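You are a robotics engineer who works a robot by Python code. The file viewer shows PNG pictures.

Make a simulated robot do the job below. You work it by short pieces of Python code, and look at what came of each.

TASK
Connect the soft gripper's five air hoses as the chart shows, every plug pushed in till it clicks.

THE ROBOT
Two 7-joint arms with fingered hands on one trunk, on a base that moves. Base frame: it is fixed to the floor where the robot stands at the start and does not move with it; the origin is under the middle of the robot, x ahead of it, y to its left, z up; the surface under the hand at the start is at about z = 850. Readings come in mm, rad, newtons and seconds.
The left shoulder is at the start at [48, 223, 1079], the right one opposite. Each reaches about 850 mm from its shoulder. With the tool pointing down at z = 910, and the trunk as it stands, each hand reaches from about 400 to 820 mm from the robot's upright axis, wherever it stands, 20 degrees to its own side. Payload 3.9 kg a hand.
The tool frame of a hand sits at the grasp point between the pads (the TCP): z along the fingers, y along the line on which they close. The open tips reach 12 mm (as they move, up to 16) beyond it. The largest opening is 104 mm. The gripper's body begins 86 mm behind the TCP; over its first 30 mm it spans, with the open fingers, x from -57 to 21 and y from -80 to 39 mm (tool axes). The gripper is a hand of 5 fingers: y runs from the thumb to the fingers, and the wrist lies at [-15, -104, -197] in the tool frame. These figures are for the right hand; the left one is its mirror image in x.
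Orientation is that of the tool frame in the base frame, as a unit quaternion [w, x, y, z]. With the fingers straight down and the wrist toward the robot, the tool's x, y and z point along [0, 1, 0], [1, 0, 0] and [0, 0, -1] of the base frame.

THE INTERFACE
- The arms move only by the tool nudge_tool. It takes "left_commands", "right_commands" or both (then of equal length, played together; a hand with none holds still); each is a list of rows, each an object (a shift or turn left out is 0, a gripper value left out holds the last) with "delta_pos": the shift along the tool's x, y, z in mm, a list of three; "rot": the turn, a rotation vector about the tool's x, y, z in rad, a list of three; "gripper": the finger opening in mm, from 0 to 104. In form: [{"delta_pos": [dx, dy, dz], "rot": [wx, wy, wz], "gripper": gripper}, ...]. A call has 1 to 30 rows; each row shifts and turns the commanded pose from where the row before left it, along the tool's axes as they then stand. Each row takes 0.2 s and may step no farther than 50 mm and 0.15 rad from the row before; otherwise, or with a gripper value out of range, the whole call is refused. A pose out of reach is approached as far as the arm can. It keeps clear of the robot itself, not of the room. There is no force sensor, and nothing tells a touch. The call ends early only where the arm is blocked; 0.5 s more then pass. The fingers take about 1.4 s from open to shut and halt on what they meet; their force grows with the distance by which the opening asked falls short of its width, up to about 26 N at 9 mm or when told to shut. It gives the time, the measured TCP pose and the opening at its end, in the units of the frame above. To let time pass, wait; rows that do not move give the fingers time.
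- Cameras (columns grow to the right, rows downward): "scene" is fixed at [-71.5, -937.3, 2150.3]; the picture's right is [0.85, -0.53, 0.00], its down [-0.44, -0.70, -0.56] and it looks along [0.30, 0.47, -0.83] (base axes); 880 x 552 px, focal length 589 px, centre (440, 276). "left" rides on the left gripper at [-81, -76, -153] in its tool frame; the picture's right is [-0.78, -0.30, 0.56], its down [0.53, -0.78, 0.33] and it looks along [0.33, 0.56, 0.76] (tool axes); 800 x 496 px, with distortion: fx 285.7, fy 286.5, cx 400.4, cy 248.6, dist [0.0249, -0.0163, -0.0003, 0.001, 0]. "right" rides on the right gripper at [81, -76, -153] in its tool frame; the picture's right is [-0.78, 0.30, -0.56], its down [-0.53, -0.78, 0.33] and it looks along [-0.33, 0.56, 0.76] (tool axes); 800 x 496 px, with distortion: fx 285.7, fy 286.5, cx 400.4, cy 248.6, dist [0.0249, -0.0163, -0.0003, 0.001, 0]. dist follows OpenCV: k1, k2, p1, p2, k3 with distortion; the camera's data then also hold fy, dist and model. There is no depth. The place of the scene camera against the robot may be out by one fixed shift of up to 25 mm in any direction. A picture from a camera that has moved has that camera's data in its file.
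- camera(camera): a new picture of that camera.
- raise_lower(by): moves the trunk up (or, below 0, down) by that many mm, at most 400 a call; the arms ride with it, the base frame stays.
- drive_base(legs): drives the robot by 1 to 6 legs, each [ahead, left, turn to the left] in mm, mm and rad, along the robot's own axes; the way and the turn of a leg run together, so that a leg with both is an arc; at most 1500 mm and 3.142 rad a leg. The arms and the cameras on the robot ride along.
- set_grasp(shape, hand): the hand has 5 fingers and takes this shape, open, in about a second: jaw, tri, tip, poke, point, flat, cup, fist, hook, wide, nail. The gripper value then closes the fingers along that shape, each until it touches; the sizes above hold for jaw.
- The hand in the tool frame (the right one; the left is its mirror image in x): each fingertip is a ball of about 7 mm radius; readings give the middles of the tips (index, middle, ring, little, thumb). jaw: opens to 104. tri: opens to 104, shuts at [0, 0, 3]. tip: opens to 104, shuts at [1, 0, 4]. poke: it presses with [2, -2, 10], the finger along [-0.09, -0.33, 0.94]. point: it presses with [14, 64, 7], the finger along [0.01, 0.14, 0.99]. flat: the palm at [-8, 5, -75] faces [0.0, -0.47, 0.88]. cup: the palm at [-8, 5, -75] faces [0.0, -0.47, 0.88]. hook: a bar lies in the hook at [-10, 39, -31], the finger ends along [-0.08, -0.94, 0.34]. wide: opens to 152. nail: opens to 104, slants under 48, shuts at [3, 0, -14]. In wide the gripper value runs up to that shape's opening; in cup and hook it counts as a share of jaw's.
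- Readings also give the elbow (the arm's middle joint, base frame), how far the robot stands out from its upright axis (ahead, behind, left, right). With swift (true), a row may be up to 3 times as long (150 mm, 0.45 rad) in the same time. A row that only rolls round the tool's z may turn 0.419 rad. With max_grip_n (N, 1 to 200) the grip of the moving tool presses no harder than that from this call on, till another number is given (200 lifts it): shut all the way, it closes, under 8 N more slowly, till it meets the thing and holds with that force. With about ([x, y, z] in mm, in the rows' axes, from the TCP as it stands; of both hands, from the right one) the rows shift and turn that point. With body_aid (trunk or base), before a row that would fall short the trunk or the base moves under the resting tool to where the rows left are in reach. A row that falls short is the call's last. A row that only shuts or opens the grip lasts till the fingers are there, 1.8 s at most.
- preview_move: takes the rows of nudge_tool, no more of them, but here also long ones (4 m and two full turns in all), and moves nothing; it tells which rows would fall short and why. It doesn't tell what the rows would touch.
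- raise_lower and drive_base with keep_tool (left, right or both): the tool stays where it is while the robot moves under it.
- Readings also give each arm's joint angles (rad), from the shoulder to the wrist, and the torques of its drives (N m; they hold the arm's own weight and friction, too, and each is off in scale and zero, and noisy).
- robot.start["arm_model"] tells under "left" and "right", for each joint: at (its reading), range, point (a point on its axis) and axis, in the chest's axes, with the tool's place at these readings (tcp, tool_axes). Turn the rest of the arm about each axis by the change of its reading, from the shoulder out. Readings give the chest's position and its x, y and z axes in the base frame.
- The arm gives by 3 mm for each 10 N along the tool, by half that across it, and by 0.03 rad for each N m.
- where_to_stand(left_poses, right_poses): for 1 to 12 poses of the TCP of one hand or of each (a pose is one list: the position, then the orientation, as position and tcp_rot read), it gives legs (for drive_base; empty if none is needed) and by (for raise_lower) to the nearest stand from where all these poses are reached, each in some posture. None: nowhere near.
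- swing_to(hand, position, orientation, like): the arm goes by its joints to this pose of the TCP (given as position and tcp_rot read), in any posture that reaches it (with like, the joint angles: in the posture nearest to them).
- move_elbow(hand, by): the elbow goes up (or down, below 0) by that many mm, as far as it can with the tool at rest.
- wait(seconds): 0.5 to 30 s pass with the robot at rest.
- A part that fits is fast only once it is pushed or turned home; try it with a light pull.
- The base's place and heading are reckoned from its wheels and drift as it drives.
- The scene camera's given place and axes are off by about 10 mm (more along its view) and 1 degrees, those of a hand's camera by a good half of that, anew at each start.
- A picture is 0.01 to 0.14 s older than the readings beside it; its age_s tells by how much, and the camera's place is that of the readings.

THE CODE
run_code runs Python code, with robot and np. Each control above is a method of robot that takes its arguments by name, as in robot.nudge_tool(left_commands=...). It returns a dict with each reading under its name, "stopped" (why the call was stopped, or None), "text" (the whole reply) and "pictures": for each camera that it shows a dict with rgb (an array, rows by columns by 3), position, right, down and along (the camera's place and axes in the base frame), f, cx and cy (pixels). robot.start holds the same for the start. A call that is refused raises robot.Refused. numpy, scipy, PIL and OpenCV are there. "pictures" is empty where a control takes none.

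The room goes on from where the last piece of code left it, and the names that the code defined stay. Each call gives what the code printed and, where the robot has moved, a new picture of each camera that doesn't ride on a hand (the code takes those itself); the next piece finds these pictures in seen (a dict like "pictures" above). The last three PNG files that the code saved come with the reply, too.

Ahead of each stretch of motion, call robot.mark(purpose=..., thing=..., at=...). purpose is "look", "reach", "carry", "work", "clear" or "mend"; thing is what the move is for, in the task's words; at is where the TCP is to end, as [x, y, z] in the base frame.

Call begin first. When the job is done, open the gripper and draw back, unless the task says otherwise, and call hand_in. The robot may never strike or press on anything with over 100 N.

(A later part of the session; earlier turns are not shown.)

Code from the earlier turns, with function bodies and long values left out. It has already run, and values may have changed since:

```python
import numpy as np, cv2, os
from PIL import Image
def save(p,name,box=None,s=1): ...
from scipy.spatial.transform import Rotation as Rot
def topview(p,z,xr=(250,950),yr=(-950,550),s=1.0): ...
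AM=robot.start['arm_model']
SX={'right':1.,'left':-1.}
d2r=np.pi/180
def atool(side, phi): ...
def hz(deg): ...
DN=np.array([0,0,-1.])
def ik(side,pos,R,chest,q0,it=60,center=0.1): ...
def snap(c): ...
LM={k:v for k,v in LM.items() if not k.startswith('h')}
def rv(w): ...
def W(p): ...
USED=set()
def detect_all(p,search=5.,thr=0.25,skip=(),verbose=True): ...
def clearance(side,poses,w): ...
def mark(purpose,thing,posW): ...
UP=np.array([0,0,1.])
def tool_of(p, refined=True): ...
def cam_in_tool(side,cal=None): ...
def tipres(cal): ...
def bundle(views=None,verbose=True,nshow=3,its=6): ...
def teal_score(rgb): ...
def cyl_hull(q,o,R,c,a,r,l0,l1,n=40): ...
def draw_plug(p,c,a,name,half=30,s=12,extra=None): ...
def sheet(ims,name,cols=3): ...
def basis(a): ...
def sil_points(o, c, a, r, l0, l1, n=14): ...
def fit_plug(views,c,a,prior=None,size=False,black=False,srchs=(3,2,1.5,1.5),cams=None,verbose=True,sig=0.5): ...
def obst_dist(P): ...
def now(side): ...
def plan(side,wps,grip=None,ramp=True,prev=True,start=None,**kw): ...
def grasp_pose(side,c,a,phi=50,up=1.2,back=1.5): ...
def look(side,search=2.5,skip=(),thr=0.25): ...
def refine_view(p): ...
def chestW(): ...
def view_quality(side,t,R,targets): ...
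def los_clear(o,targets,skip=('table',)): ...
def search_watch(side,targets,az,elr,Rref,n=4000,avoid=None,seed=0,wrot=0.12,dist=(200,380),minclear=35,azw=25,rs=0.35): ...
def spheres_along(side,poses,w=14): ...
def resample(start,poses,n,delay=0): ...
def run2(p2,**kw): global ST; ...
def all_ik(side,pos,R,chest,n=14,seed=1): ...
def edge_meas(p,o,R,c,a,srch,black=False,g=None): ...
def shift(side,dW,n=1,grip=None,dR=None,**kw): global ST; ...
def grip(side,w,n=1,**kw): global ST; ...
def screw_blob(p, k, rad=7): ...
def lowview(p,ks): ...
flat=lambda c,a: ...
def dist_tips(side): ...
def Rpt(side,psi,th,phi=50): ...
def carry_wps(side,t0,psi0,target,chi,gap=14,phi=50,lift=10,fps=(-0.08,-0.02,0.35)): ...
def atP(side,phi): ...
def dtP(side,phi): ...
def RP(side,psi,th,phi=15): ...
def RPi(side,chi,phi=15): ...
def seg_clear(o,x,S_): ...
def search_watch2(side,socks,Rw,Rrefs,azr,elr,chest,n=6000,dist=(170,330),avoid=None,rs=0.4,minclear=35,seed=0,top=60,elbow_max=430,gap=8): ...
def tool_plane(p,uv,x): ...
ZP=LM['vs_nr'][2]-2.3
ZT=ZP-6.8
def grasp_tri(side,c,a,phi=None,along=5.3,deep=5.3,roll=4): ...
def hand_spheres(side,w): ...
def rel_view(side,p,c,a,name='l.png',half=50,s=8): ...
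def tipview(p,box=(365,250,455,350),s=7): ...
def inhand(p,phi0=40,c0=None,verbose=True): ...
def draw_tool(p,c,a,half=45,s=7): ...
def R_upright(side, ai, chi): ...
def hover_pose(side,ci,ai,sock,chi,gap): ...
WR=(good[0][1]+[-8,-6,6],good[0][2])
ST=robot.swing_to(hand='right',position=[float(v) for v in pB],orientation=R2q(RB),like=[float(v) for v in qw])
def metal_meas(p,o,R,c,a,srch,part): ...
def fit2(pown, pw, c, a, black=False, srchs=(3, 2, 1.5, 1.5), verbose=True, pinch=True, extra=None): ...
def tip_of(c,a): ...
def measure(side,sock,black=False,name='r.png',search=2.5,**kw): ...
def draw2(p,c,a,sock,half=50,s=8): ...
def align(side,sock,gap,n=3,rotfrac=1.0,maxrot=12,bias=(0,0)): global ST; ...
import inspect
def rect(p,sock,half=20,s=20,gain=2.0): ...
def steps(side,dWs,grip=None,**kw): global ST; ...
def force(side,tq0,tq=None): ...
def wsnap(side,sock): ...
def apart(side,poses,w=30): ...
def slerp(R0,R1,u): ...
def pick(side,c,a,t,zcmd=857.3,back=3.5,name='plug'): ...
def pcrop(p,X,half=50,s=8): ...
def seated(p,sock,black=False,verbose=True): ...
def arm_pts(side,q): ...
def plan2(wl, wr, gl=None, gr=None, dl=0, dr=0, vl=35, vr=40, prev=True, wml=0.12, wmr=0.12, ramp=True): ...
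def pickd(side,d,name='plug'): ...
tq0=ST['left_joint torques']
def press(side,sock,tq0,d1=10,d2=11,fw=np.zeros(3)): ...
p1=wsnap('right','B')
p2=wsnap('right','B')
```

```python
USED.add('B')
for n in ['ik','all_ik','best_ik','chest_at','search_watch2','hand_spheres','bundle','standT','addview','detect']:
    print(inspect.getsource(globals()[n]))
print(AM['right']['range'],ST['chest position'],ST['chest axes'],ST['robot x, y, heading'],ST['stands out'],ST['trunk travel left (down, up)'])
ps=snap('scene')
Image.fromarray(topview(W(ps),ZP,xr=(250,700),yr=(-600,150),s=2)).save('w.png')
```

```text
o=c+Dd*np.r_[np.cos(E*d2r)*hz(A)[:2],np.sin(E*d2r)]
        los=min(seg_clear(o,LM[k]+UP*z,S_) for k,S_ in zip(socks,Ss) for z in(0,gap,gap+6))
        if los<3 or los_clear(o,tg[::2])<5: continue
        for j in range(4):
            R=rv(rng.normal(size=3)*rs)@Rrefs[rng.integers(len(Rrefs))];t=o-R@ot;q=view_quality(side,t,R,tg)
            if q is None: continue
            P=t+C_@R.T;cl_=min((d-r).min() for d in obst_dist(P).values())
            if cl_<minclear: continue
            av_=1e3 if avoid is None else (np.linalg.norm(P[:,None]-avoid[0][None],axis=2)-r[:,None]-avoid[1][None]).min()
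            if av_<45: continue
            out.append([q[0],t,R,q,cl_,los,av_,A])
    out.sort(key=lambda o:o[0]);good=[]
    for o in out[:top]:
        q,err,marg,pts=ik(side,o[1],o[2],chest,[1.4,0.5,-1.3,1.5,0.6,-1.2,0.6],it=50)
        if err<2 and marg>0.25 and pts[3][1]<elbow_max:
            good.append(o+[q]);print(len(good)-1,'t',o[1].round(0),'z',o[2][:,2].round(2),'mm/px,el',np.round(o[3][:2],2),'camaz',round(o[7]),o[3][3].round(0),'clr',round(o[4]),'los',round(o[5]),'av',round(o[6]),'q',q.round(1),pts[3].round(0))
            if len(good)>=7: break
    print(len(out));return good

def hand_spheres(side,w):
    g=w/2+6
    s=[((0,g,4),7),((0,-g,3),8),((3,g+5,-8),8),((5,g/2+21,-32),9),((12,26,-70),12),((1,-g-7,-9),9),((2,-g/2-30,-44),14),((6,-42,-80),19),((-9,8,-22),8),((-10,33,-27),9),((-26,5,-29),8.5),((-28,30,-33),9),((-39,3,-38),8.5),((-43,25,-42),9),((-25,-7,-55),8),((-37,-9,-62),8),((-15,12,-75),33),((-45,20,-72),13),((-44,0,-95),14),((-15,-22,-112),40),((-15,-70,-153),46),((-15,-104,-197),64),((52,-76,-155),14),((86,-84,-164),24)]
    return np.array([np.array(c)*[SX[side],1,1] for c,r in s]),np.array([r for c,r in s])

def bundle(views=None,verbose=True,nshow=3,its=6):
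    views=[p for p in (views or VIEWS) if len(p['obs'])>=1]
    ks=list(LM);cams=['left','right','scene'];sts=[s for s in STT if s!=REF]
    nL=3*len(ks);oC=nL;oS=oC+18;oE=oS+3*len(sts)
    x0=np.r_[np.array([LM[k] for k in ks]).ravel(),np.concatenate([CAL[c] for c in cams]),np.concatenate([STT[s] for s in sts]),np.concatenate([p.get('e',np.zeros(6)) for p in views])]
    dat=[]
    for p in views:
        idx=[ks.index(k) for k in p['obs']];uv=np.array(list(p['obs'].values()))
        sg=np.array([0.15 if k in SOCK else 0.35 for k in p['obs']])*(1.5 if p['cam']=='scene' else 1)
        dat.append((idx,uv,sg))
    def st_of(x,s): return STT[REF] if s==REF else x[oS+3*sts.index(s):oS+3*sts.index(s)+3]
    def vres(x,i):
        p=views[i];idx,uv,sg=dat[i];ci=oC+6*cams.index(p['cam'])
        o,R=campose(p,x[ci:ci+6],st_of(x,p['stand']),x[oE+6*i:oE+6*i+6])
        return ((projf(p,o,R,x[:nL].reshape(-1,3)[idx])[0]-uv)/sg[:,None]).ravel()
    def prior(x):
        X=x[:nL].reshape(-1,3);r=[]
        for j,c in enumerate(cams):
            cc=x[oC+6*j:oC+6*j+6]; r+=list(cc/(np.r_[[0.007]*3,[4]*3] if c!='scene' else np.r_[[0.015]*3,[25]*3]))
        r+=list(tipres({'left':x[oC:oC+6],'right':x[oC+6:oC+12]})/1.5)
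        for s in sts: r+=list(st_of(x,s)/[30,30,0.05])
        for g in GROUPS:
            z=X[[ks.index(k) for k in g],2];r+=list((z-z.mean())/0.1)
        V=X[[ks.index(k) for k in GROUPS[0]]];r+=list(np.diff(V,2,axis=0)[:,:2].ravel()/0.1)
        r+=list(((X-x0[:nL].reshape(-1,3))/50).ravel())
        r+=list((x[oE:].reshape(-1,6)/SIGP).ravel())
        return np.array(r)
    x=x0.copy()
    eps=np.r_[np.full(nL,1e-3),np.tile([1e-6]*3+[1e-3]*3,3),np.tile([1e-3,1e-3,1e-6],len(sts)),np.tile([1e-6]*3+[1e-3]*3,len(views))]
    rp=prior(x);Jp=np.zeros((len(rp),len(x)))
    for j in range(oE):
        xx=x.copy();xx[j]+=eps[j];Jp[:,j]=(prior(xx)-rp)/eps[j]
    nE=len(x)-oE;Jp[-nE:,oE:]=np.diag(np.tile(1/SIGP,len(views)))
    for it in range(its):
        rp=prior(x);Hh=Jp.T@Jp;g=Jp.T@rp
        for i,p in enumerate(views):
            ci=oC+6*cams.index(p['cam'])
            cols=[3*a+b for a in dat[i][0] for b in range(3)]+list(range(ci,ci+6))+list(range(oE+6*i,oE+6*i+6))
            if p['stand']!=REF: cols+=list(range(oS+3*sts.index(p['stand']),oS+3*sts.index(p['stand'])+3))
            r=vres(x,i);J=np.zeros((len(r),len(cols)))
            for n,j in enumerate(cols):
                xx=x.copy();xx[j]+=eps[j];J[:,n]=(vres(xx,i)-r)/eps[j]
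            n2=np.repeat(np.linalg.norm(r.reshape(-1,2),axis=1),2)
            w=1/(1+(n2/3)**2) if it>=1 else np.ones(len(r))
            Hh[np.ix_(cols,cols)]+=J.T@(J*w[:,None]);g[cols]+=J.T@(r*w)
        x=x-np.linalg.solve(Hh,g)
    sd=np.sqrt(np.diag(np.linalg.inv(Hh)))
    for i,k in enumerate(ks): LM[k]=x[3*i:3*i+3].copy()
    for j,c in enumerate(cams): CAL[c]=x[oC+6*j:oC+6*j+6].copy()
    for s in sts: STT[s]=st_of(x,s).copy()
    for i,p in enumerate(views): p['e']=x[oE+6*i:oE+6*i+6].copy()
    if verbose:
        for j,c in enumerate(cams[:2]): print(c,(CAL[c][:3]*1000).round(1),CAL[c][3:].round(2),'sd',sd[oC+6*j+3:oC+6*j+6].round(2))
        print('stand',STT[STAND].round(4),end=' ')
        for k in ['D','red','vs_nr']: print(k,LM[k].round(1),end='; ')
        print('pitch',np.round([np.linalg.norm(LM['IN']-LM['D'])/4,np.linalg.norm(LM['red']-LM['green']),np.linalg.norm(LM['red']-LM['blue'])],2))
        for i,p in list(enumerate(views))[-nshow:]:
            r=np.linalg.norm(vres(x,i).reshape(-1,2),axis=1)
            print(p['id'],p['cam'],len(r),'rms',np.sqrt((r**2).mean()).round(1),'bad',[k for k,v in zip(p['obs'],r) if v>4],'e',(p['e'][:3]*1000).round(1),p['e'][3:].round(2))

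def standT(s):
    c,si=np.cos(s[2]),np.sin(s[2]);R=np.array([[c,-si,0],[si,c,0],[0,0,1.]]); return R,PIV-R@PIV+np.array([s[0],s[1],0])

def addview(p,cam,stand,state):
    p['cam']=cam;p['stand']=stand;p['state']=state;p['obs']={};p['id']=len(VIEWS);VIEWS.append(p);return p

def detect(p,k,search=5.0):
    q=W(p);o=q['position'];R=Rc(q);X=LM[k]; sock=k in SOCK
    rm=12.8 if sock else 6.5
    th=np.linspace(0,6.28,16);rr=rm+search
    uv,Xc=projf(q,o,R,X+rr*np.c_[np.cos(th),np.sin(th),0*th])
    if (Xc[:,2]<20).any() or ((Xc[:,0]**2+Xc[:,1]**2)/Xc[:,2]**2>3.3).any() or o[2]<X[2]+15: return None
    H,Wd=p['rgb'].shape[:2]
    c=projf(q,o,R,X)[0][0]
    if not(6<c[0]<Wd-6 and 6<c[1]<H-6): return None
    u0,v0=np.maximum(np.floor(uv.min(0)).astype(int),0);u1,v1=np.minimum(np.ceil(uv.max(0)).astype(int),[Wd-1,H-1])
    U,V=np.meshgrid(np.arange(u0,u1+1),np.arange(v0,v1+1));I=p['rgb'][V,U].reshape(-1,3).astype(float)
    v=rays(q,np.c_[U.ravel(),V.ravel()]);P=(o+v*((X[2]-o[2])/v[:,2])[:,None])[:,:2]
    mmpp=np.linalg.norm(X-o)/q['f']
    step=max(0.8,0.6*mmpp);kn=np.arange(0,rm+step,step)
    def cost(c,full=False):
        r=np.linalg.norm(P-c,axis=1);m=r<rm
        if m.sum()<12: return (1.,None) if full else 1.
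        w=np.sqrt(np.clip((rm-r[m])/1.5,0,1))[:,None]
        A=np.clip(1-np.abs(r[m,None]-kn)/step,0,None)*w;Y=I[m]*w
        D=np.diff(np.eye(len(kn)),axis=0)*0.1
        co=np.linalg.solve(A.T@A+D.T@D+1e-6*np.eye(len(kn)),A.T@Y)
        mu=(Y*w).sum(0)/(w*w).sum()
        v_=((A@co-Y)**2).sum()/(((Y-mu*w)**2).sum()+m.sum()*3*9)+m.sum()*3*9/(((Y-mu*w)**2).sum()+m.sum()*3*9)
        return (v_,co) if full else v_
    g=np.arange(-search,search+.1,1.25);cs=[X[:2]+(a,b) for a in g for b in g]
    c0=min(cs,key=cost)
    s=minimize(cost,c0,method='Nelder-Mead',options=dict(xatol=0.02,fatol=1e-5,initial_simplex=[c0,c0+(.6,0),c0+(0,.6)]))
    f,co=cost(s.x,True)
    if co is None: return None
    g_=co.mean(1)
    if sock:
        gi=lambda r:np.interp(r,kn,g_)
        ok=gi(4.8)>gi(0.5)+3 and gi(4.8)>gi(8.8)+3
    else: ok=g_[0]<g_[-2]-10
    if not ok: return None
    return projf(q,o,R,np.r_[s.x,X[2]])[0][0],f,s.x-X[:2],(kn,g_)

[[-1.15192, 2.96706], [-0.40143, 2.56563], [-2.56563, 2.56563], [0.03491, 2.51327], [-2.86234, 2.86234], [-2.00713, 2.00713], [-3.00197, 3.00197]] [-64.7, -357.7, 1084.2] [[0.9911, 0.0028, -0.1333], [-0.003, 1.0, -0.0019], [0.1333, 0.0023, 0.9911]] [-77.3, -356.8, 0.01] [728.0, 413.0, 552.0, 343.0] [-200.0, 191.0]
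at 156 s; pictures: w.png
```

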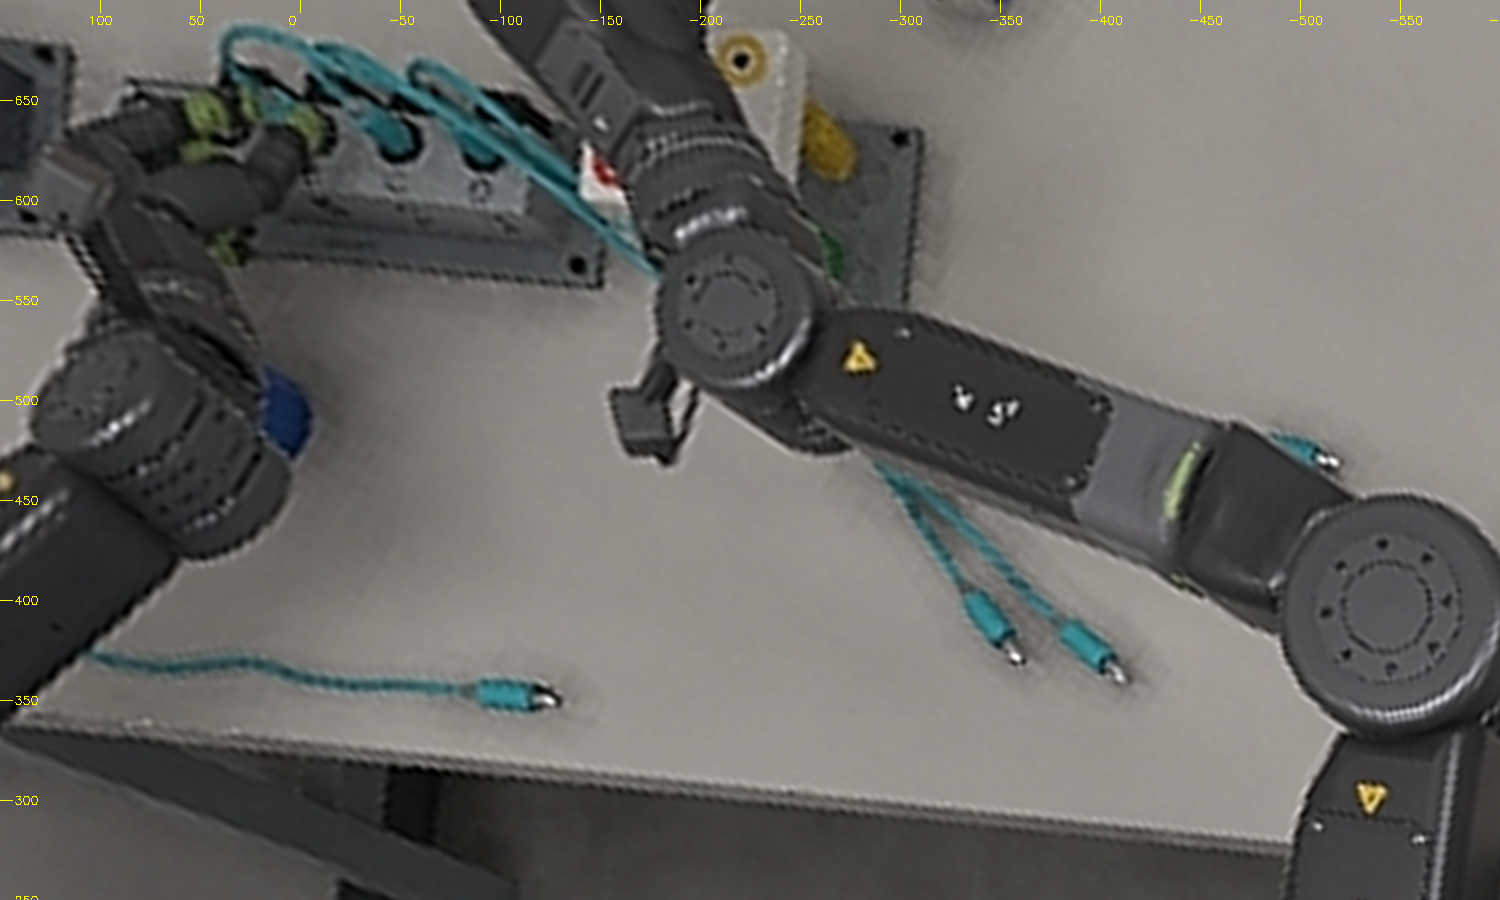

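```python
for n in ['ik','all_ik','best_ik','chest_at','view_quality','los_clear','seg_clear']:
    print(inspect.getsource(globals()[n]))
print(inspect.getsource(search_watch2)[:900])
def dtool(side,phi):
    d=np.array([SX[side]*np.sin(phi*d2r),0,np.cos(phi*d2r)]);return d if phi<=90 else -d
ch=chestW();q0=ST['left_joint angles']
def tryik(nm,side,t,R,q0,w=14):
    q,err,marg,pts=ik(side,t,R,ch,q0,it=80);print(nm,t.round(0),'err',round(err,1),'marg',round(marg,2),q.round(2),'elb',pts[3].round(0),clearance(side,[(t,R)],w));return q
for nm,c,psi in [('P1',(392,-344),-148),('P2',(377,-393),-133),('h3b',(477,-497),-110),('h1b',(353,-103),-95)]:
    t,R=grasp_pose('left',np.r_[c,ZP+1.5],hz(psi),phi=145,up=0,back=3.5);tryik(nm,'left',t,R,[1.5,0.5,-1.5,1.7,0.5,-1.0,1.5],24)
for k in ['blue','yellow','red','green']:
    for chi in(-20,10,40):
        ai=atool('left',152);t,R=hover_pose('left',np.array([0,-1,4.])+ai*3,ai,k,chi,-14);tryik(f'{k} {chi}','left',t,R,[1.8,0.5,-1.8,1.7,0.5,-1.2,0.5])
```

```text
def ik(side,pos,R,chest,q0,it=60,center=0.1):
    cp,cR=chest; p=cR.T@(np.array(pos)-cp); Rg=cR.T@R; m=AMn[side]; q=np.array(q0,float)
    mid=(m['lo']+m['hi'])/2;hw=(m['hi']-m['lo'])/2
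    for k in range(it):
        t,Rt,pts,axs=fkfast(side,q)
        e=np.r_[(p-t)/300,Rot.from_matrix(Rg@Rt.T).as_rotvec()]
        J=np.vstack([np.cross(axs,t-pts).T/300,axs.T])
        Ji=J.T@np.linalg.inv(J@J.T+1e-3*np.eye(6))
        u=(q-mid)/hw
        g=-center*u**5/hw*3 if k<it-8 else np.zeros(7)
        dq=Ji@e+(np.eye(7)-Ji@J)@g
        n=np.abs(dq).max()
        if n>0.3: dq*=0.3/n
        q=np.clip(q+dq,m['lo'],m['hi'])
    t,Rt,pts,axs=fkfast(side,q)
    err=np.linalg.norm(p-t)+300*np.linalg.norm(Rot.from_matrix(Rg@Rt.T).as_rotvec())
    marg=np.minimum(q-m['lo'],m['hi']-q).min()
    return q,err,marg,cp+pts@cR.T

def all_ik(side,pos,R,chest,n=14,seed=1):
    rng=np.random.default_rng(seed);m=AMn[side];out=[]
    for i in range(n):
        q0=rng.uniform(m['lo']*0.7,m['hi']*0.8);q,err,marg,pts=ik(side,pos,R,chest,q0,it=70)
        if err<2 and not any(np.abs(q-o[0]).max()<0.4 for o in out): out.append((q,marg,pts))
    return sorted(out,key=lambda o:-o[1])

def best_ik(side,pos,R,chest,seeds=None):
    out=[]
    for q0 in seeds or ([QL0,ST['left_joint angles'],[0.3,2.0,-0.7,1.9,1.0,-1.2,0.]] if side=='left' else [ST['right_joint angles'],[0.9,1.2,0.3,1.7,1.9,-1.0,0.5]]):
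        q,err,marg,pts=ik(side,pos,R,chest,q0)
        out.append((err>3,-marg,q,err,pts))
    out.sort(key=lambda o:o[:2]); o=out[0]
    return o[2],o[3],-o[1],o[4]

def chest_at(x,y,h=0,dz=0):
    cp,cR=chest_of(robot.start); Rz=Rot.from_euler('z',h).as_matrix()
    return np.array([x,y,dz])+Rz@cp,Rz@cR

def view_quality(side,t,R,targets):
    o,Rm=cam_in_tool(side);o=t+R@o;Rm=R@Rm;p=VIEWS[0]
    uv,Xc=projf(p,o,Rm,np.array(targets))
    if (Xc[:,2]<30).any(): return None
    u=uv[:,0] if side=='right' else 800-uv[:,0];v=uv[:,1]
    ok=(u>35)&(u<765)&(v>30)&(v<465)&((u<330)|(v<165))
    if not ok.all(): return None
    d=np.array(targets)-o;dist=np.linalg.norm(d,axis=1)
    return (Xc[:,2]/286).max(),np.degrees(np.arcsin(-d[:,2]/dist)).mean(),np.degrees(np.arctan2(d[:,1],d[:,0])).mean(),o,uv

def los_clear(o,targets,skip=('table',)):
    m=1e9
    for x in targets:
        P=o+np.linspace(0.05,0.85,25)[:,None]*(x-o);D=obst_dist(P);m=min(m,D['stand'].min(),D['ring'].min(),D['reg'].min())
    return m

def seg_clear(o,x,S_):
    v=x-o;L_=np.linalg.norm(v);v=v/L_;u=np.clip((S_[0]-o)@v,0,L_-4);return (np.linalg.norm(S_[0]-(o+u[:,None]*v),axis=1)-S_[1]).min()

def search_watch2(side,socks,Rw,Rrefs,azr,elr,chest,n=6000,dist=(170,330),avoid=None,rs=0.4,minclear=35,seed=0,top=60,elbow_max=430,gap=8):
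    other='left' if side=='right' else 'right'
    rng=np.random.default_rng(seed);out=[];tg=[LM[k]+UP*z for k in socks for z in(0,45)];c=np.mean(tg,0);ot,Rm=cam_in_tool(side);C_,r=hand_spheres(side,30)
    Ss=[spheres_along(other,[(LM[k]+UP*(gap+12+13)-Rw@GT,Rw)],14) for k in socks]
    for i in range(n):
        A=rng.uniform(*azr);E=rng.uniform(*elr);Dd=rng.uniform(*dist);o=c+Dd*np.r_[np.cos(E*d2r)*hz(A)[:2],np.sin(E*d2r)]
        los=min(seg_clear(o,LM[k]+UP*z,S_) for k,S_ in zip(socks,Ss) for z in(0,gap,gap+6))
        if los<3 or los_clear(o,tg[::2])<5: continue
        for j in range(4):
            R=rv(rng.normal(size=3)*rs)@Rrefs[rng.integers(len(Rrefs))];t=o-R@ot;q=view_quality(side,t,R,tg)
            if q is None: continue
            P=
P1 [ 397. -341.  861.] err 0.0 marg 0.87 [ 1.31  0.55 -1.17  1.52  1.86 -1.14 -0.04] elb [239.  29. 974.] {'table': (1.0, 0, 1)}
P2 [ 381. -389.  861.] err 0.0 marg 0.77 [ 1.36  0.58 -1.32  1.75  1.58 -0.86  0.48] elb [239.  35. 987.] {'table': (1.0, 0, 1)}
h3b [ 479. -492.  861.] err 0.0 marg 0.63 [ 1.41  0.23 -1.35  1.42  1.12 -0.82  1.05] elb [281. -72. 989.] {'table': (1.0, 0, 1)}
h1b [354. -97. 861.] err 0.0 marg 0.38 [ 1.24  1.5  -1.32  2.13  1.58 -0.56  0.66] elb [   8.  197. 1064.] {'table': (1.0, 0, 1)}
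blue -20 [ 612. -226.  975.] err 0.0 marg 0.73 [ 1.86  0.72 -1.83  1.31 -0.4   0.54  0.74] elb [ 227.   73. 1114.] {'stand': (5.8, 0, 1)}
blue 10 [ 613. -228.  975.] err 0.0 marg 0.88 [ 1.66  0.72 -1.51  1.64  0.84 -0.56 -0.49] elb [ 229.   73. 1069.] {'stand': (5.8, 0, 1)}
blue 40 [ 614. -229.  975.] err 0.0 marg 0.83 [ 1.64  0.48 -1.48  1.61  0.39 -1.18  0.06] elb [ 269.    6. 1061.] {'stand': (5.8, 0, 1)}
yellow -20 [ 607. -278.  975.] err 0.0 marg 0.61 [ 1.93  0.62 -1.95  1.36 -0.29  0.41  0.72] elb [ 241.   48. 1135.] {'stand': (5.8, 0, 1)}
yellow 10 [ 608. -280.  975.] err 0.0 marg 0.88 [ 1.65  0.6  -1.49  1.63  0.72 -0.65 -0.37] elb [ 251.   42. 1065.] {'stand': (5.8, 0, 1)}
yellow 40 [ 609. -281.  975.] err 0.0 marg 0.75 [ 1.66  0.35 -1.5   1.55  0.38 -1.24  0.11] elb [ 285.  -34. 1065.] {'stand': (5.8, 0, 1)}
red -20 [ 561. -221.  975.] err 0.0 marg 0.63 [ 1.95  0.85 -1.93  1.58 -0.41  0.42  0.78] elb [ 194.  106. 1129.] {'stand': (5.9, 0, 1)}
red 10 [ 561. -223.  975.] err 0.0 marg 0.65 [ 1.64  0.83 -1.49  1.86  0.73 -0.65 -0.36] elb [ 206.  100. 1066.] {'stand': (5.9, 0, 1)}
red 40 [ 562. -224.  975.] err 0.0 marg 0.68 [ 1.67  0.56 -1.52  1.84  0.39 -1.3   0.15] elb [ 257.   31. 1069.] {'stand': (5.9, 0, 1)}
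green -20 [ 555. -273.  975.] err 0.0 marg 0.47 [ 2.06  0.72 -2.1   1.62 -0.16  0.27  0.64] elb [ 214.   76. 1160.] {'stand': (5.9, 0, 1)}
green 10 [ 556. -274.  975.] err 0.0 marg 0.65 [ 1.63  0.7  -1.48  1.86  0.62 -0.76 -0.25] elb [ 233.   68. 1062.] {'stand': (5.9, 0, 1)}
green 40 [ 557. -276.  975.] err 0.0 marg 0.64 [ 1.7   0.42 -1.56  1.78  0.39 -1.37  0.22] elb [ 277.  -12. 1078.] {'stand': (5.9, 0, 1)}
at 156 s; pictures: none, as the robot has not moved
```

```python
TOP=['blue','yellow','red','green']
aiT=atool('left',152);ciT=np.array([0,-1,4.])+aiT*3
av=[]
for k in TOP:
    for chi in(5,35):
        for g in(-14,30): av.append(hover_pose('left',ciT,aiT,k,chi,g))
for c,psi in [((392,-344),-148),((377,-393),-133),((477,-497),-110)]:
    for dz in(0,50): av.append(grasp_pose('left',np.r_[c,ZP+dz],hz(psi),phi=145))
av+=[(np.array([480,-420,950.]),Rpt('left',-150,40,145)),(np.array([520,-340,1020.]),Rpt('left',-165,80,145))]
AV=spheres_along('left',av,24)
hs=np.array([LM[k]+UP*z for k in TOP for z in(30,70,110,150)]);AV=(np.r_[AV[0],hs],np.r_[AV[1],np.full(len(hs),15)])
def search3(side,socks,holds,azr,elr,dist,avoid,q0,Rref,n=5000,rs=0.6,seed=0,occ=None,chest=None,minclear=35,top=150,minav=45):
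    other='left' if side=='right' else 'right';chest=chest or chestW()
    rng=np.random.default_rng(seed);out=[];tg=[LM[k]+UP*z for k in socks for z in(0,50)];c=np.mean(tg[::2],0);ot,Rm=cam_in_tool(side);C_,r=hand_spheres(side,30)
    Ss=[]
    for i,(k,hp) in enumerate(zip(socks,holds)):
        S_=spheres_along(other,hp,14);prev=[LM[j]+UP*z for j in list(socks[:i])+list(occ or []) for z in(4,12,20,28,40)]
        Ss.append((np.r_[S_[0],prev],np.r_[S_[1],[7]*len(prev)]) if prev else S_)
    for i in range(n):
        A=rng.uniform(*azr);E=rng.uniform(*elr);Dd=rng.uniform(*dist);o=c+Dd*np.r_[np.cos(E*d2r)*hz(A)[:2],np.sin(E*d2r)]
        los=min(seg_clear(o,LM[k]+UP*z,S_) for k,S_ in zip(socks,Ss) for z in(0,4,8))
        if los<3: continue
        f=(c-o)/np.linalg.norm(c-o)
        for j in range(6):
            R=rv(rng.normal(size=3)*rs)@Rref;t=o-R@ot;q=view_quality(side,t,R,tg)
            if q is None: continue
            P=t+C_@R.T;cl_=min((d-r).min() for d in obst_dist(P).values())
            if cl_<minclear: continue
            av_=(np.linalg.norm(P[:,None]-avoid[0][None],axis=2)-r[:,None]-avoid[1][None]).min()
            if av_<minav: continue
            out.append([q[0],t,R,q,cl_,los,av_,A])
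    out.sort(key=lambda o:o[0]);good=[]
    for o in out[:top]:
        q,err,marg,pts=ik(side,o[1],o[2],chest,q0,it=50)
        if err<2 and marg>0.25 and abs(q[5])>0.25:
            good.append(o+[q]);print(len(good)-1,'t',o[1].round(0),'z',o[2][:,2].round(2),'mm/px,el',np.round(o[3][:2],2),'camaz',round(o[7]),o[3][3].round(0),'clr',round(o[4]),'los',round(o[5]),'av',round(o[6]),'q',q.round(1),pts[3].round(0),'rot',round(np.degrees(Rot.from_matrix(o[2]@Rref.T).magnitude())))
            if len(good)>=10: break
    print(len(out));return good
holds=[[hover_pose('left',ciT,aiT,k,chi,2) for chi in(10,30)] for k in TOP]
good=search3('right',TOP,holds,(250,310),(20,45),(170,300),AV,ST['right_joint angles'],WR[1])
```

```text
0 t [ 688. -406.  952.] z [ 0.14  0.91 -0.38] mm/px,el [ 0.8  16.93] camaz 268 [ 577. -512. 1065.] clr 74 los 6 av 46 q [ 1.7  0.4 -2.   0.8  0.6  0.4  2.3] [ 285. -680. 1075.] rot 98
1 t [ 652. -432.  922.] z [-0.03  0.6  -0.8 ] mm/px,el [ 0.86 16.57] camaz 261 [ 549. -508. 1063.] clr 56 los 6 av 50 q [ 1.8  0.4 -2.   0.7 -0.1  0.7  2.4] [ 288. -670. 1094.] rot 70
2 t [ 647. -407.  935.] z [-0.08  0.62 -0.78] mm/px,el [ 0.91 18.89] camaz 262 [ 550. -499. 1071.] clr 68 los 4 av 49 q [ 1.7  0.3 -1.9  0.5 -0.1  0.9  2.3] [ 295. -643. 1083.] rot 72
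3 t [ 657. -393. 1079.] z [ 0.62  0.59 -0.52] mm/px,el [ 0.97 16.06] camaz 255 [ 514. -518. 1065.] clr 147 los 7 av 49 q [ 1.8  0.4 -1.5  0.8 -0.2  0.8  1.1] [ 280. -692. 1096.] rot 41
38
at 156 s; pictures: none, as the robot has not moved
```

```python
def search4(side,socks,holds,azr,elr,dist,avoid,q0,Rref,n=3000,seed=0,occ=None,chest=None,minclear=35,top=400,minav=45,maxrot=110,nshow=12,key=None,zs=(0,45),minq6=0.25):
    other='left' if side=='right' else 'right';chest=chest or chestW()
    rng=np.random.default_rng(seed);out=[];tg=[LM[k]+UP*z for k in socks for z in zs];c=np.mean(tg[::2],0);ot,Rm=cam_in_tool(side);C_,r=hand_spheres(side,30)
    Ss=[]
    for i,(k,hp) in enumerate(zip(socks,holds)):
        S_=spheres_along(other,hp,14);prev=[LM[j]+UP*z for j in list(socks[:i])+list(occ or []) for z in(4,12,20,28,40)]
        Ss.append((np.r_[S_[0],prev],np.r_[S_[1],[7]*len(prev)]) if prev else S_)
    for i in range(n):
        A=rng.uniform(*azr);E=rng.uniform(*elr);Dd=rng.uniform(*dist);o=c+Dd*np.r_[np.cos(E*d2r)*hz(A)[:2],np.sin(E*d2r)]
        los=min(seg_clear(o,LM[k]+UP*z,S_) for k,S_ in zip(socks,Ss) for z in(0,4,8))
        if los<3 or (socks[0] not in TOP and los_clear(o,tg[::2])<4): continue
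        f=(c+UP*15-o);f/=np.linalg.norm(f)
        for j in range(10):
            u,v=rng.uniform(70,730),rng.uniform(60,430)
            if not((u if side=='right' else 800-u)<300 or v<130): continue
            d=Rm@np.array([(u-400)/286,(v-248)/286,1]);d/=np.linalg.norm(d)
            d0=Rref@d;w=np.cross(d0,f);s_=np.linalg.norm(w);R=rv(f*rng.uniform(-1.5,1.5))@rv(w/s_*np.arctan2(s_,d0@f))@Rref
            rot=np.degrees(np.arccos(np.clip((np.trace(R@Rref.T)-1)/2,-1,1)))
            if rot>maxrot: continue
            t=o-R@ot;P=t+C_@R.T
            av_=(np.linalg.norm(P[:,None]-avoid[0][None],axis=2)-r[:,None]-avoid[1][None]).min()
            if av_<minav: continue
            q=view_quality(side,t,R,tg)
            if q is None: continue
            cl_=min((d-r).min() for d in obst_dist(P).values())
            if cl_<minclear: continue
            out.append([q[0],t,R,q,cl_,los,av_,A,rot,Dd,E])
    out.sort(key=key or (lambda o:o[0]*0.5+o[9]/286*0.5+o[8]*0.001-o[10]*0.004));good=[]
    for o in out[:top]:
        q,err,marg,pts=ik(side,o[1],o[2],chest,q0,it=50)
        if err<2 and marg>0.25 and abs(q[5])>minq6:
            good.append(o+[q]);print(len(good)-1,'t',o[1].round(0),'z',o[2][:,2].round(2),'mm/px %.2f el %d az %d d %d'%(o[0],o[10],o[7],o[9]),o[3][3].round(0),'clr',round(o[4]),'los',round(o[5]),'av',round(o[6]),'q',q.round(1),pts[3].round(0),'rot',round(o[8]))
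            if len(good)>=nshow: break
    print(len(out));return good
good=search4('right',TOP,holds,(250,315),(22,50),(170,300),AV,ST['right_joint angles'],WR[1])
```

```text
0 t [ 695. -399. 1111.] z [ 0.71  0.56 -0.44] mm/px 0.82 el 24 az 260 d 292 [ 545. -513. 1080.] clr 136 los 4 av 58 q [ 1.8  0.3 -1.4  0.6 -0.2  0.8  1. ] [ 292. -655. 1102.] rot 38
1 t [ 647. -388.  931.] z [-0.07  0.83 -0.56] mm/px 0.86 el 24 az 264 d 266 [ 564. -491. 1069.] clr 64 los 5 av 46 q [ 1.8  0.3 -2.1  0.8  0.3  0.6  2.6] [ 288. -669. 1096.] rot 92
2 t [ 690. -386.  960.] z [ 0.02  0.89 -0.46] mm/px 0.84 el 23 az 269 d 276 [ 587. -503. 1070.] clr 82 los 5 av 65 q [ 1.6  0.2 -1.9  0.4  0.2  0.8  2.5] [ 298. -615. 1051.] rot 90
3 t [ 693. -409. 1036.] z [ 0.3   0.79 -0.53] mm/px 0.88 el 22 az 261 d 299 [ 545. -522. 1076.] clr 128 los 5 av 64 q [ 1.7  0.2 -1.6  0.4  0.1  0.9  1.7] [ 297. -630. 1067.] rot 58
4 t [ 638. -424.  921.] z [-0.14  0.68 -0.72] mm/px 0.90 el 22 az 263 d 285 [ 558. -512. 1070.] clr 57 los 6 av 56 q [ 1.8  0.3 -2.   0.7 -0.   0.8  2.5] [ 288. -668. 1092.] rot 82
5 t [ 690. -373. 1083.] z [ 0.75  0.47 -0.46] mm/px 0.95 el 22 az 265 d 288 [ 565. -515. 1070.] clr 112 los 6 av 46 q [ 1.8  0.2 -1.6  0.4 -0.3  1.   0.8] [ 298. -607. 1124.] rot 56
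6 t [ 654. -425.  961.] z [ 0.15  0.86 -0.49] mm/px 0.89 el 24 az 260 d 298 [ 542. -516. 1085.] clr 90 los 3 av 49 q [ 1.9  0.5 -2.1  1.1  0.7  0.3  2.2] [ 266. -720. 1117.] rot 92
7 t [ 658. -408.  974.] z [ 0.02  0.76 -0.65] mm/px 1.01 el 22 az 261 d 299 [ 545. -522. 1076.] clr 103 los 5 av 67 q [ 1.7  0.3 -1.8  0.5  0.1  0.9  2.1] [ 293. -653. 1075.] rot 71
8 t [ 646. -382.  986.] z [-0.06  0.8  -0.6 ] mm/px 1.03 el 24 az 260 d 292 [ 545. -513. 1080.] clr 79 los 4 av 54 q [ 1.7  0.2 -1.8  0.4  0.1  1.   2.1] [ 298. -624. 1066.] rot 76
187
at 156 s; pictures: none, as the robot has not moved
```

```python
W2=(good[0][1],good[0][2])
detect_all(ps,4,verbose=False);refine_view(ps)
cP1,aP1=fit_plug([ps],np.array([392,-344,ZP]),hz(-148),prior=flat,srchs=(2,1.5))
cP2,aP2=fit_plug([ps],np.array([377,-393,ZP]),hz(-133),prior=flat,srchs=(2,1.5))
t,R=now('left');hb=-hz(-25)
pg,Rg=grasp_pose('left',np.array([392,-344,ZP]),hz(-148),phi=145,up=0,back=3.5)
print(pg,np.degrees(Rot.from_matrix(Rg@R.T).as_rotvec()))
wl=[(t+hb*20+UP*8,R),(t+hb*55+UP*50,slerp(R,Rg,0.1)),(np.array([480,-70,1000]),slerp(R,Rg,0.4)),(np.array([405,-230,985]),slerp(R,Rg,0.8)),(pg+np.array([0,8,75]),Rg),(pg+UP*25,Rg)]
wr=[(np.array([650,-320,1090.]),slerp(WR[1],W2[1],0.5)),W2]
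p2_=plan2(wl,wr,gl=24,gr=28,vl=36,vr=28,wml=0.13,ramp=False)
# distance of the left hand from the hoses' rough course
hose=np.array([LM[k]+np.array(v) for k in 'BCD' for v in [(0,0,40),(-3,-8,70),(-15,-40,95),(-35,-75,70),(-55,-110,25)]]+[(520,-200,865),(490,-250,855)])
for i,ps_ in enumerate(p2_[2]):
    A,ra=spheres_along('left',[ps_],24);print(i,round((np.linalg.norm(A[:,None]-hose[None],axis=2)-ra[:,None]).min()),end='; ')
```

```text
view 101 n 9 res [0.6 0.4 0.3 3.6 0.4 0.2 0.2 0.3 0.2] e [-0.2  0.1 -0.1] [-0.01 -0.04  0.01]
plug [ 392.2  -343.58  856.15] [-0.799 -0.602  0.   ] az -143.0 n [36] rms 0.27 sd [0.63 0.49 0.15 0.69 0.27] 
plug [ 378.08 -392.55  856.15] [-0.655 -0.756  0.   ] az -130.9 n [36] rms 0.22 sd [0.52 0.59 0.15 0.68 0.22] 
[ 397.082 -341.414  859.259] [  26.798    0.47  -121.786]
21 rows; L {'table': (24.5, 20, 1), 'valves': (15.6, 0, 0), 'ring': (11.1, 0, 17)} R {} hands apart 154 at 0
every row is in reach
0 20; 1 33; 2 52; 3 60; 4 70; 5 78; 6 84; 7 92; 8 96; 9 105; 10 108; 11 113; 12 114; 13 114; 14 110; 15 105; 16 108; 17 110; 18 102; 19 87; 20 79;
at 156 s; pictures: scene
```

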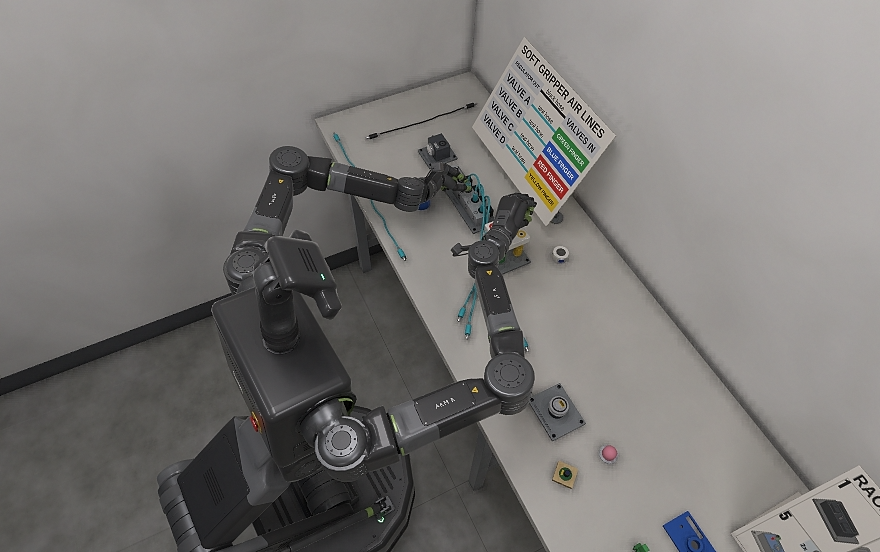

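```python
mark('clear','third teal hose plug in valve B',t+hb*16+UP*14)
steps('left',[(0,0,-5),(0,0,0)],grip=26)
t,R=now('left')
pg,Rg=grasp_pose('left',cP1,hz(-145),phi=145,up=0,back=3.5)
wl=[(t+hb*16+UP*15,R),(t+hb*50+UP*52,slerp(R,Rg,0.1)),(np.array([490,-80,985]),slerp(R,Rg,0.42)),(np.array([415,-245,965]),slerp(R,Rg,0.82)),(pg+np.array([0,8,65]),Rg),(pg+UP*22,Rg)]
p2_=plan2(wl,wr,gl=24,gr=28,vl=36,vr=28,wml=0.13,ramp=False)
mark('reach','free plug of the B hose',pg+UP*22)
run2(p2_)
p=look('left',search=4);refine_view(p);save(p,'o.png',s=2)
pw=look('right',search=4);refine_view(pw);save(pw,'w.png',s=2)
```

```text
left t 158.1 posW [611.5 -27.6 908. ] w 24.0 tips [0.0, 20.2, 3.2] [0.4, -21.7, 4.7] q [ 1.63  0.96 -1.7   1.66  0.37 -0.98  2.7 ] elbow [172.3, 121.6, 1064.1] stopped None
  asked [ 0  0 -5] moved [-1.78  1.22 -3.19] turn [-3. -3.  0.] tq [14.43, 0.07, 6.84, -0.62, -1.02, 0.35, -0.01]
20 rows; L {'table': (21.5, 19, 1), 'valves': (18.1, 0, 0), 'ring': (13.4, 0, 17)} R {} hands apart 154 at 0
every row is in reach
left t 163.2 posW [ 400.3 -343.5  881.6] w 21.9 tips [0.0, 20.2, 3.2] [0.3, -20.0, 4.1] q [ 1.68  0.62 -1.66  1.56  2.21 -0.85 -0.1 ] elbow [247.9, 38.3, 1068.4] stopped None
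  err [ 4.9 -5.3 -1.3] [ 6. -7.  2.]
right t 163.2 posW [ 693.1 -399.4 1109.8] w 27.0 tips [-0.4, 20.9, 4.2] [0.1, -22.0, 3.3] q [ 1.83  0.33 -1.65  0.62  0.07  0.8   0.98] elbow [285.4, -668.6, 1118.0] stopped None
  err [ 0.7 -1.9  0.4] [ 1.  9. -5.]
102 left ts_nl:0.26(2.1,-0.0) ts_fl:0.23(2.3,-0.8) ts_nr:0.22(2.3,0.5)
  view 102 n 3 res [0.2 0.7 0.6] e [-0.3  2.6  0.8] [ 0.88  0.28 -0.1 ]
103 right red:0.07(3.2,-0.3) blue:0.08(3.4,-0.3) yellow:0.02(3.4,-0.6) green:0.04(3.2,-0.6) vs_nl:0.30(3.5,-2.8) rs_nr:0.24(2.9,-1.7) rs_fr:0.34(2.7,-1.6)
  view 103 n 7 res [0.8 0.4 0.6 0.4 1.1 0.6 0.9] e [-0.   0.5  1. ] [-1.39 -2.84 -1.31]
at 163 s; pictures: scene, o.png, w.png
```

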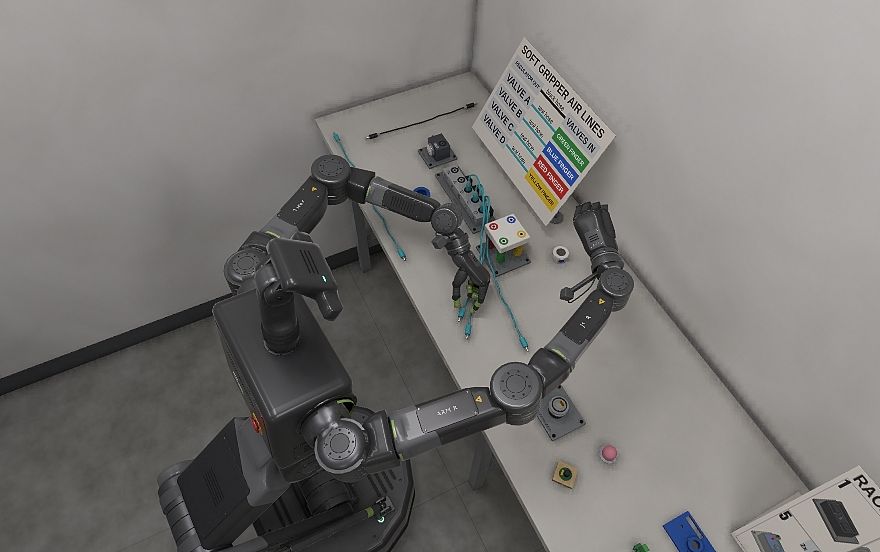

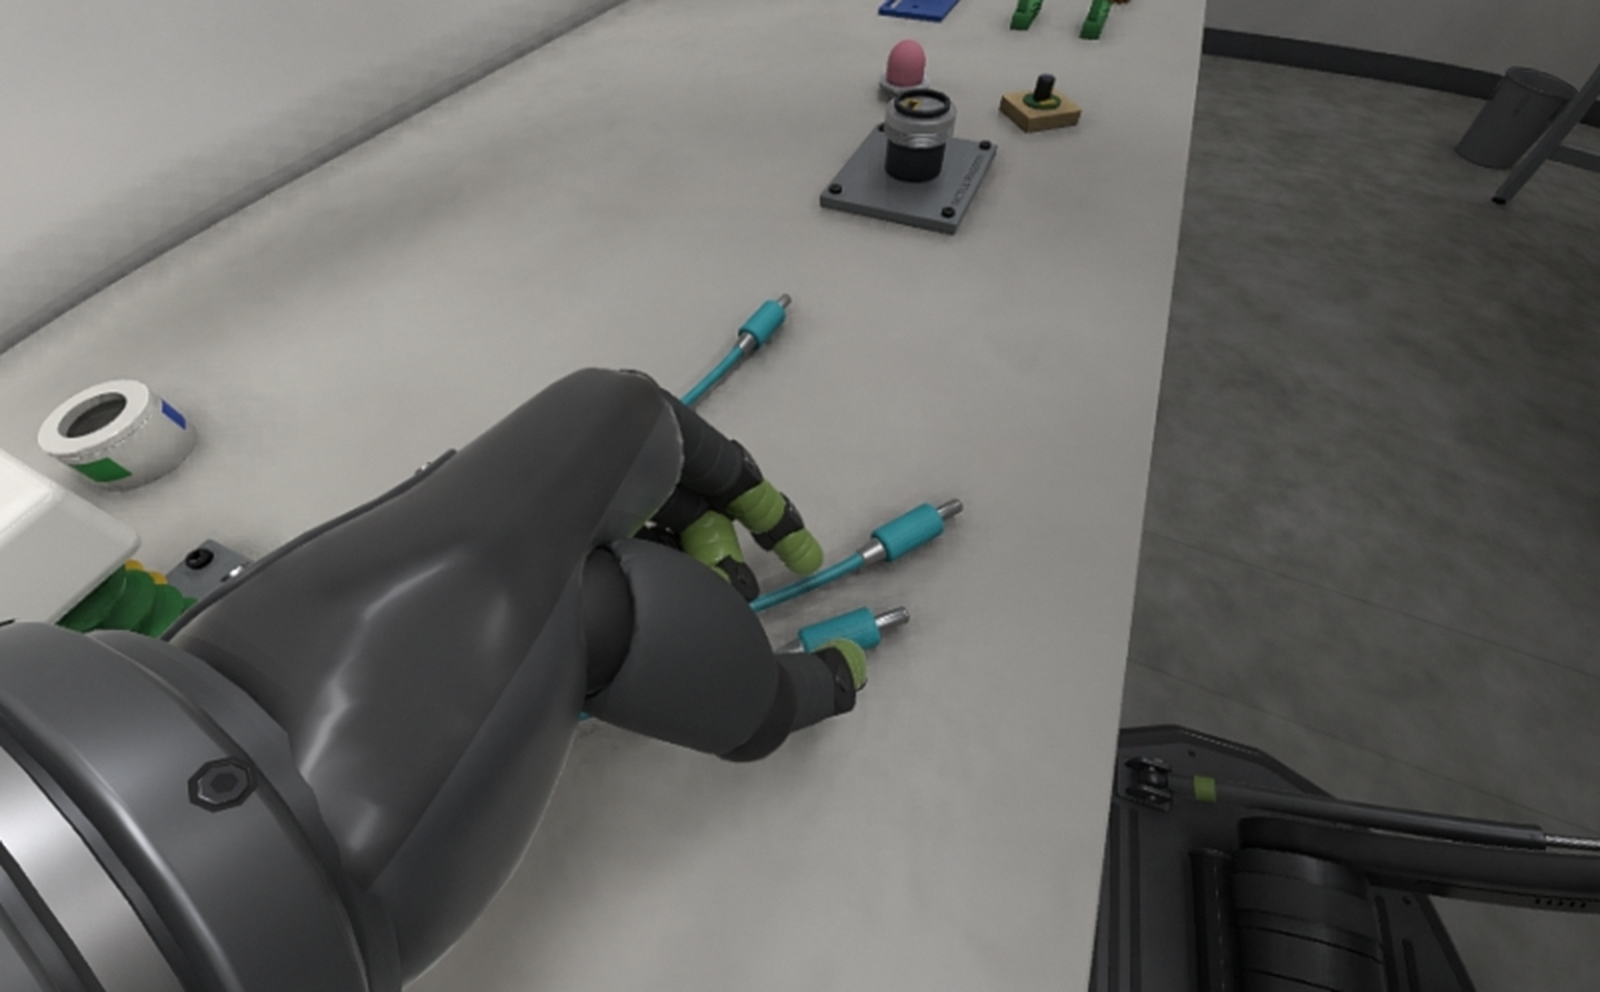

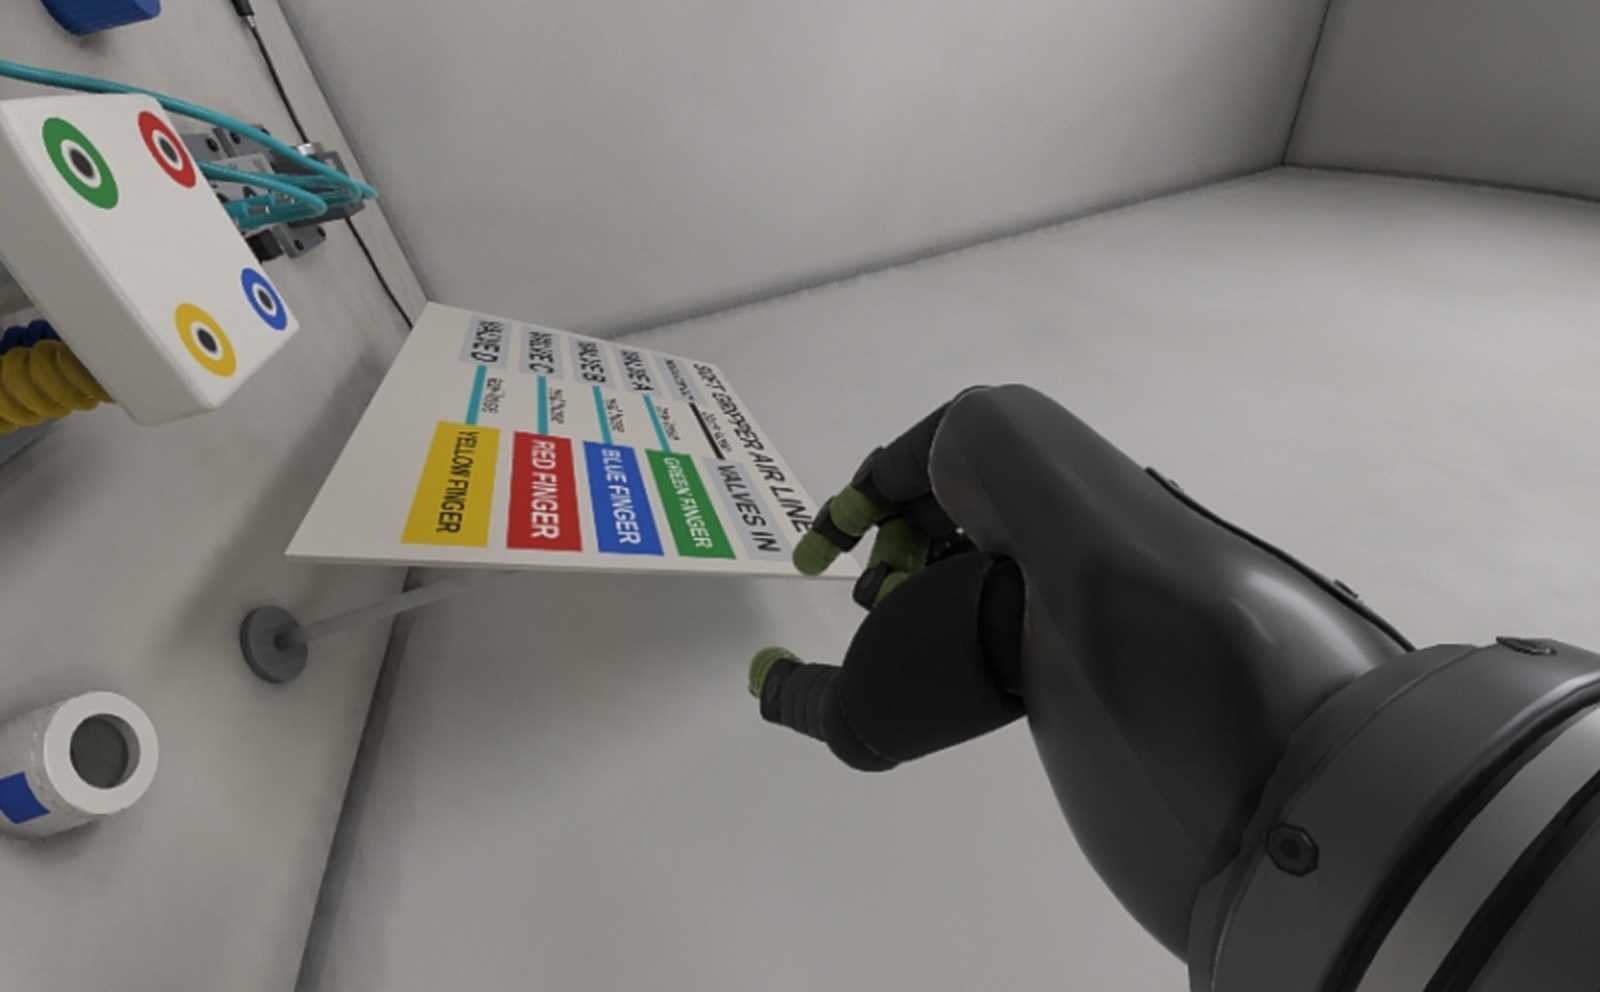

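```python
cP1,aP1=fit_plug([p],cP1,aP1,prior=flat,srchs=(4,3,2,1.5))
cP2,aP2=fit_plug([p],cP2,aP2,prior=flat,srchs=(4,3,2,1.5))
cP3,aP3=fit_plug([p],np.array([477,-497,ZP]),hz(-110),prior=flat,srchs=(5,3,2,1.5))
t,R=tool_of(p);print(t,now('left')[0],(cP1-t)@R,aP1@R)
im=topview(W(p),ZT+3.5,xr=(350,450),yr=(-410,-310),s=8)
T=np.array(ST['left_fingertips']);Tw=t+T@R.T
for q in Tw[[0,4]]: cv2.circle(im,(int((-310-q[1])*8),int((450-q[0])*8)),56,(255,0,255),1)
sheet([draw_plug(p,cP1,aP1,None,half=40,s=10),Image.fromarray(im)],'l.png')
print(Tw.round(1))
```

```text
plug [ 390.77 -347.11  856.16] [-0.791 -0.611 -0.005] az -142.3 n [32] rms 0.88 sd [0.13 0.14 0.15 0.25 0.26] 
plug [ 376.88 -396.17  856.13] [-0.656 -0.755 -0.003] az -131.0 n [44] rms 0.4 sd [0.12 0.17 0.15 0.23 0.23] 
plug [ 474.67 -496.74  856.14] [-0.187 -0.982 -0.001] az -100.8 n [38] rms 0.35 sd [0.15 0.41 0.15 0.39 0.18] 
[ 400.705 -346.121  879.841] [ 402.068 -346.048  879.961] [ 6.275 -4.846 24.45 ] [-0.819  0.047  0.571]
[[ 410.8 -363.7  877.2]
 [ 426.2 -324.1  913.1]
 [ 439.8 -310.6  911.8]
 [ 449.2 -302.8  911.1]
 [ 387.5 -330.9  876.3]]
at 163 s; pictures: l.png
```

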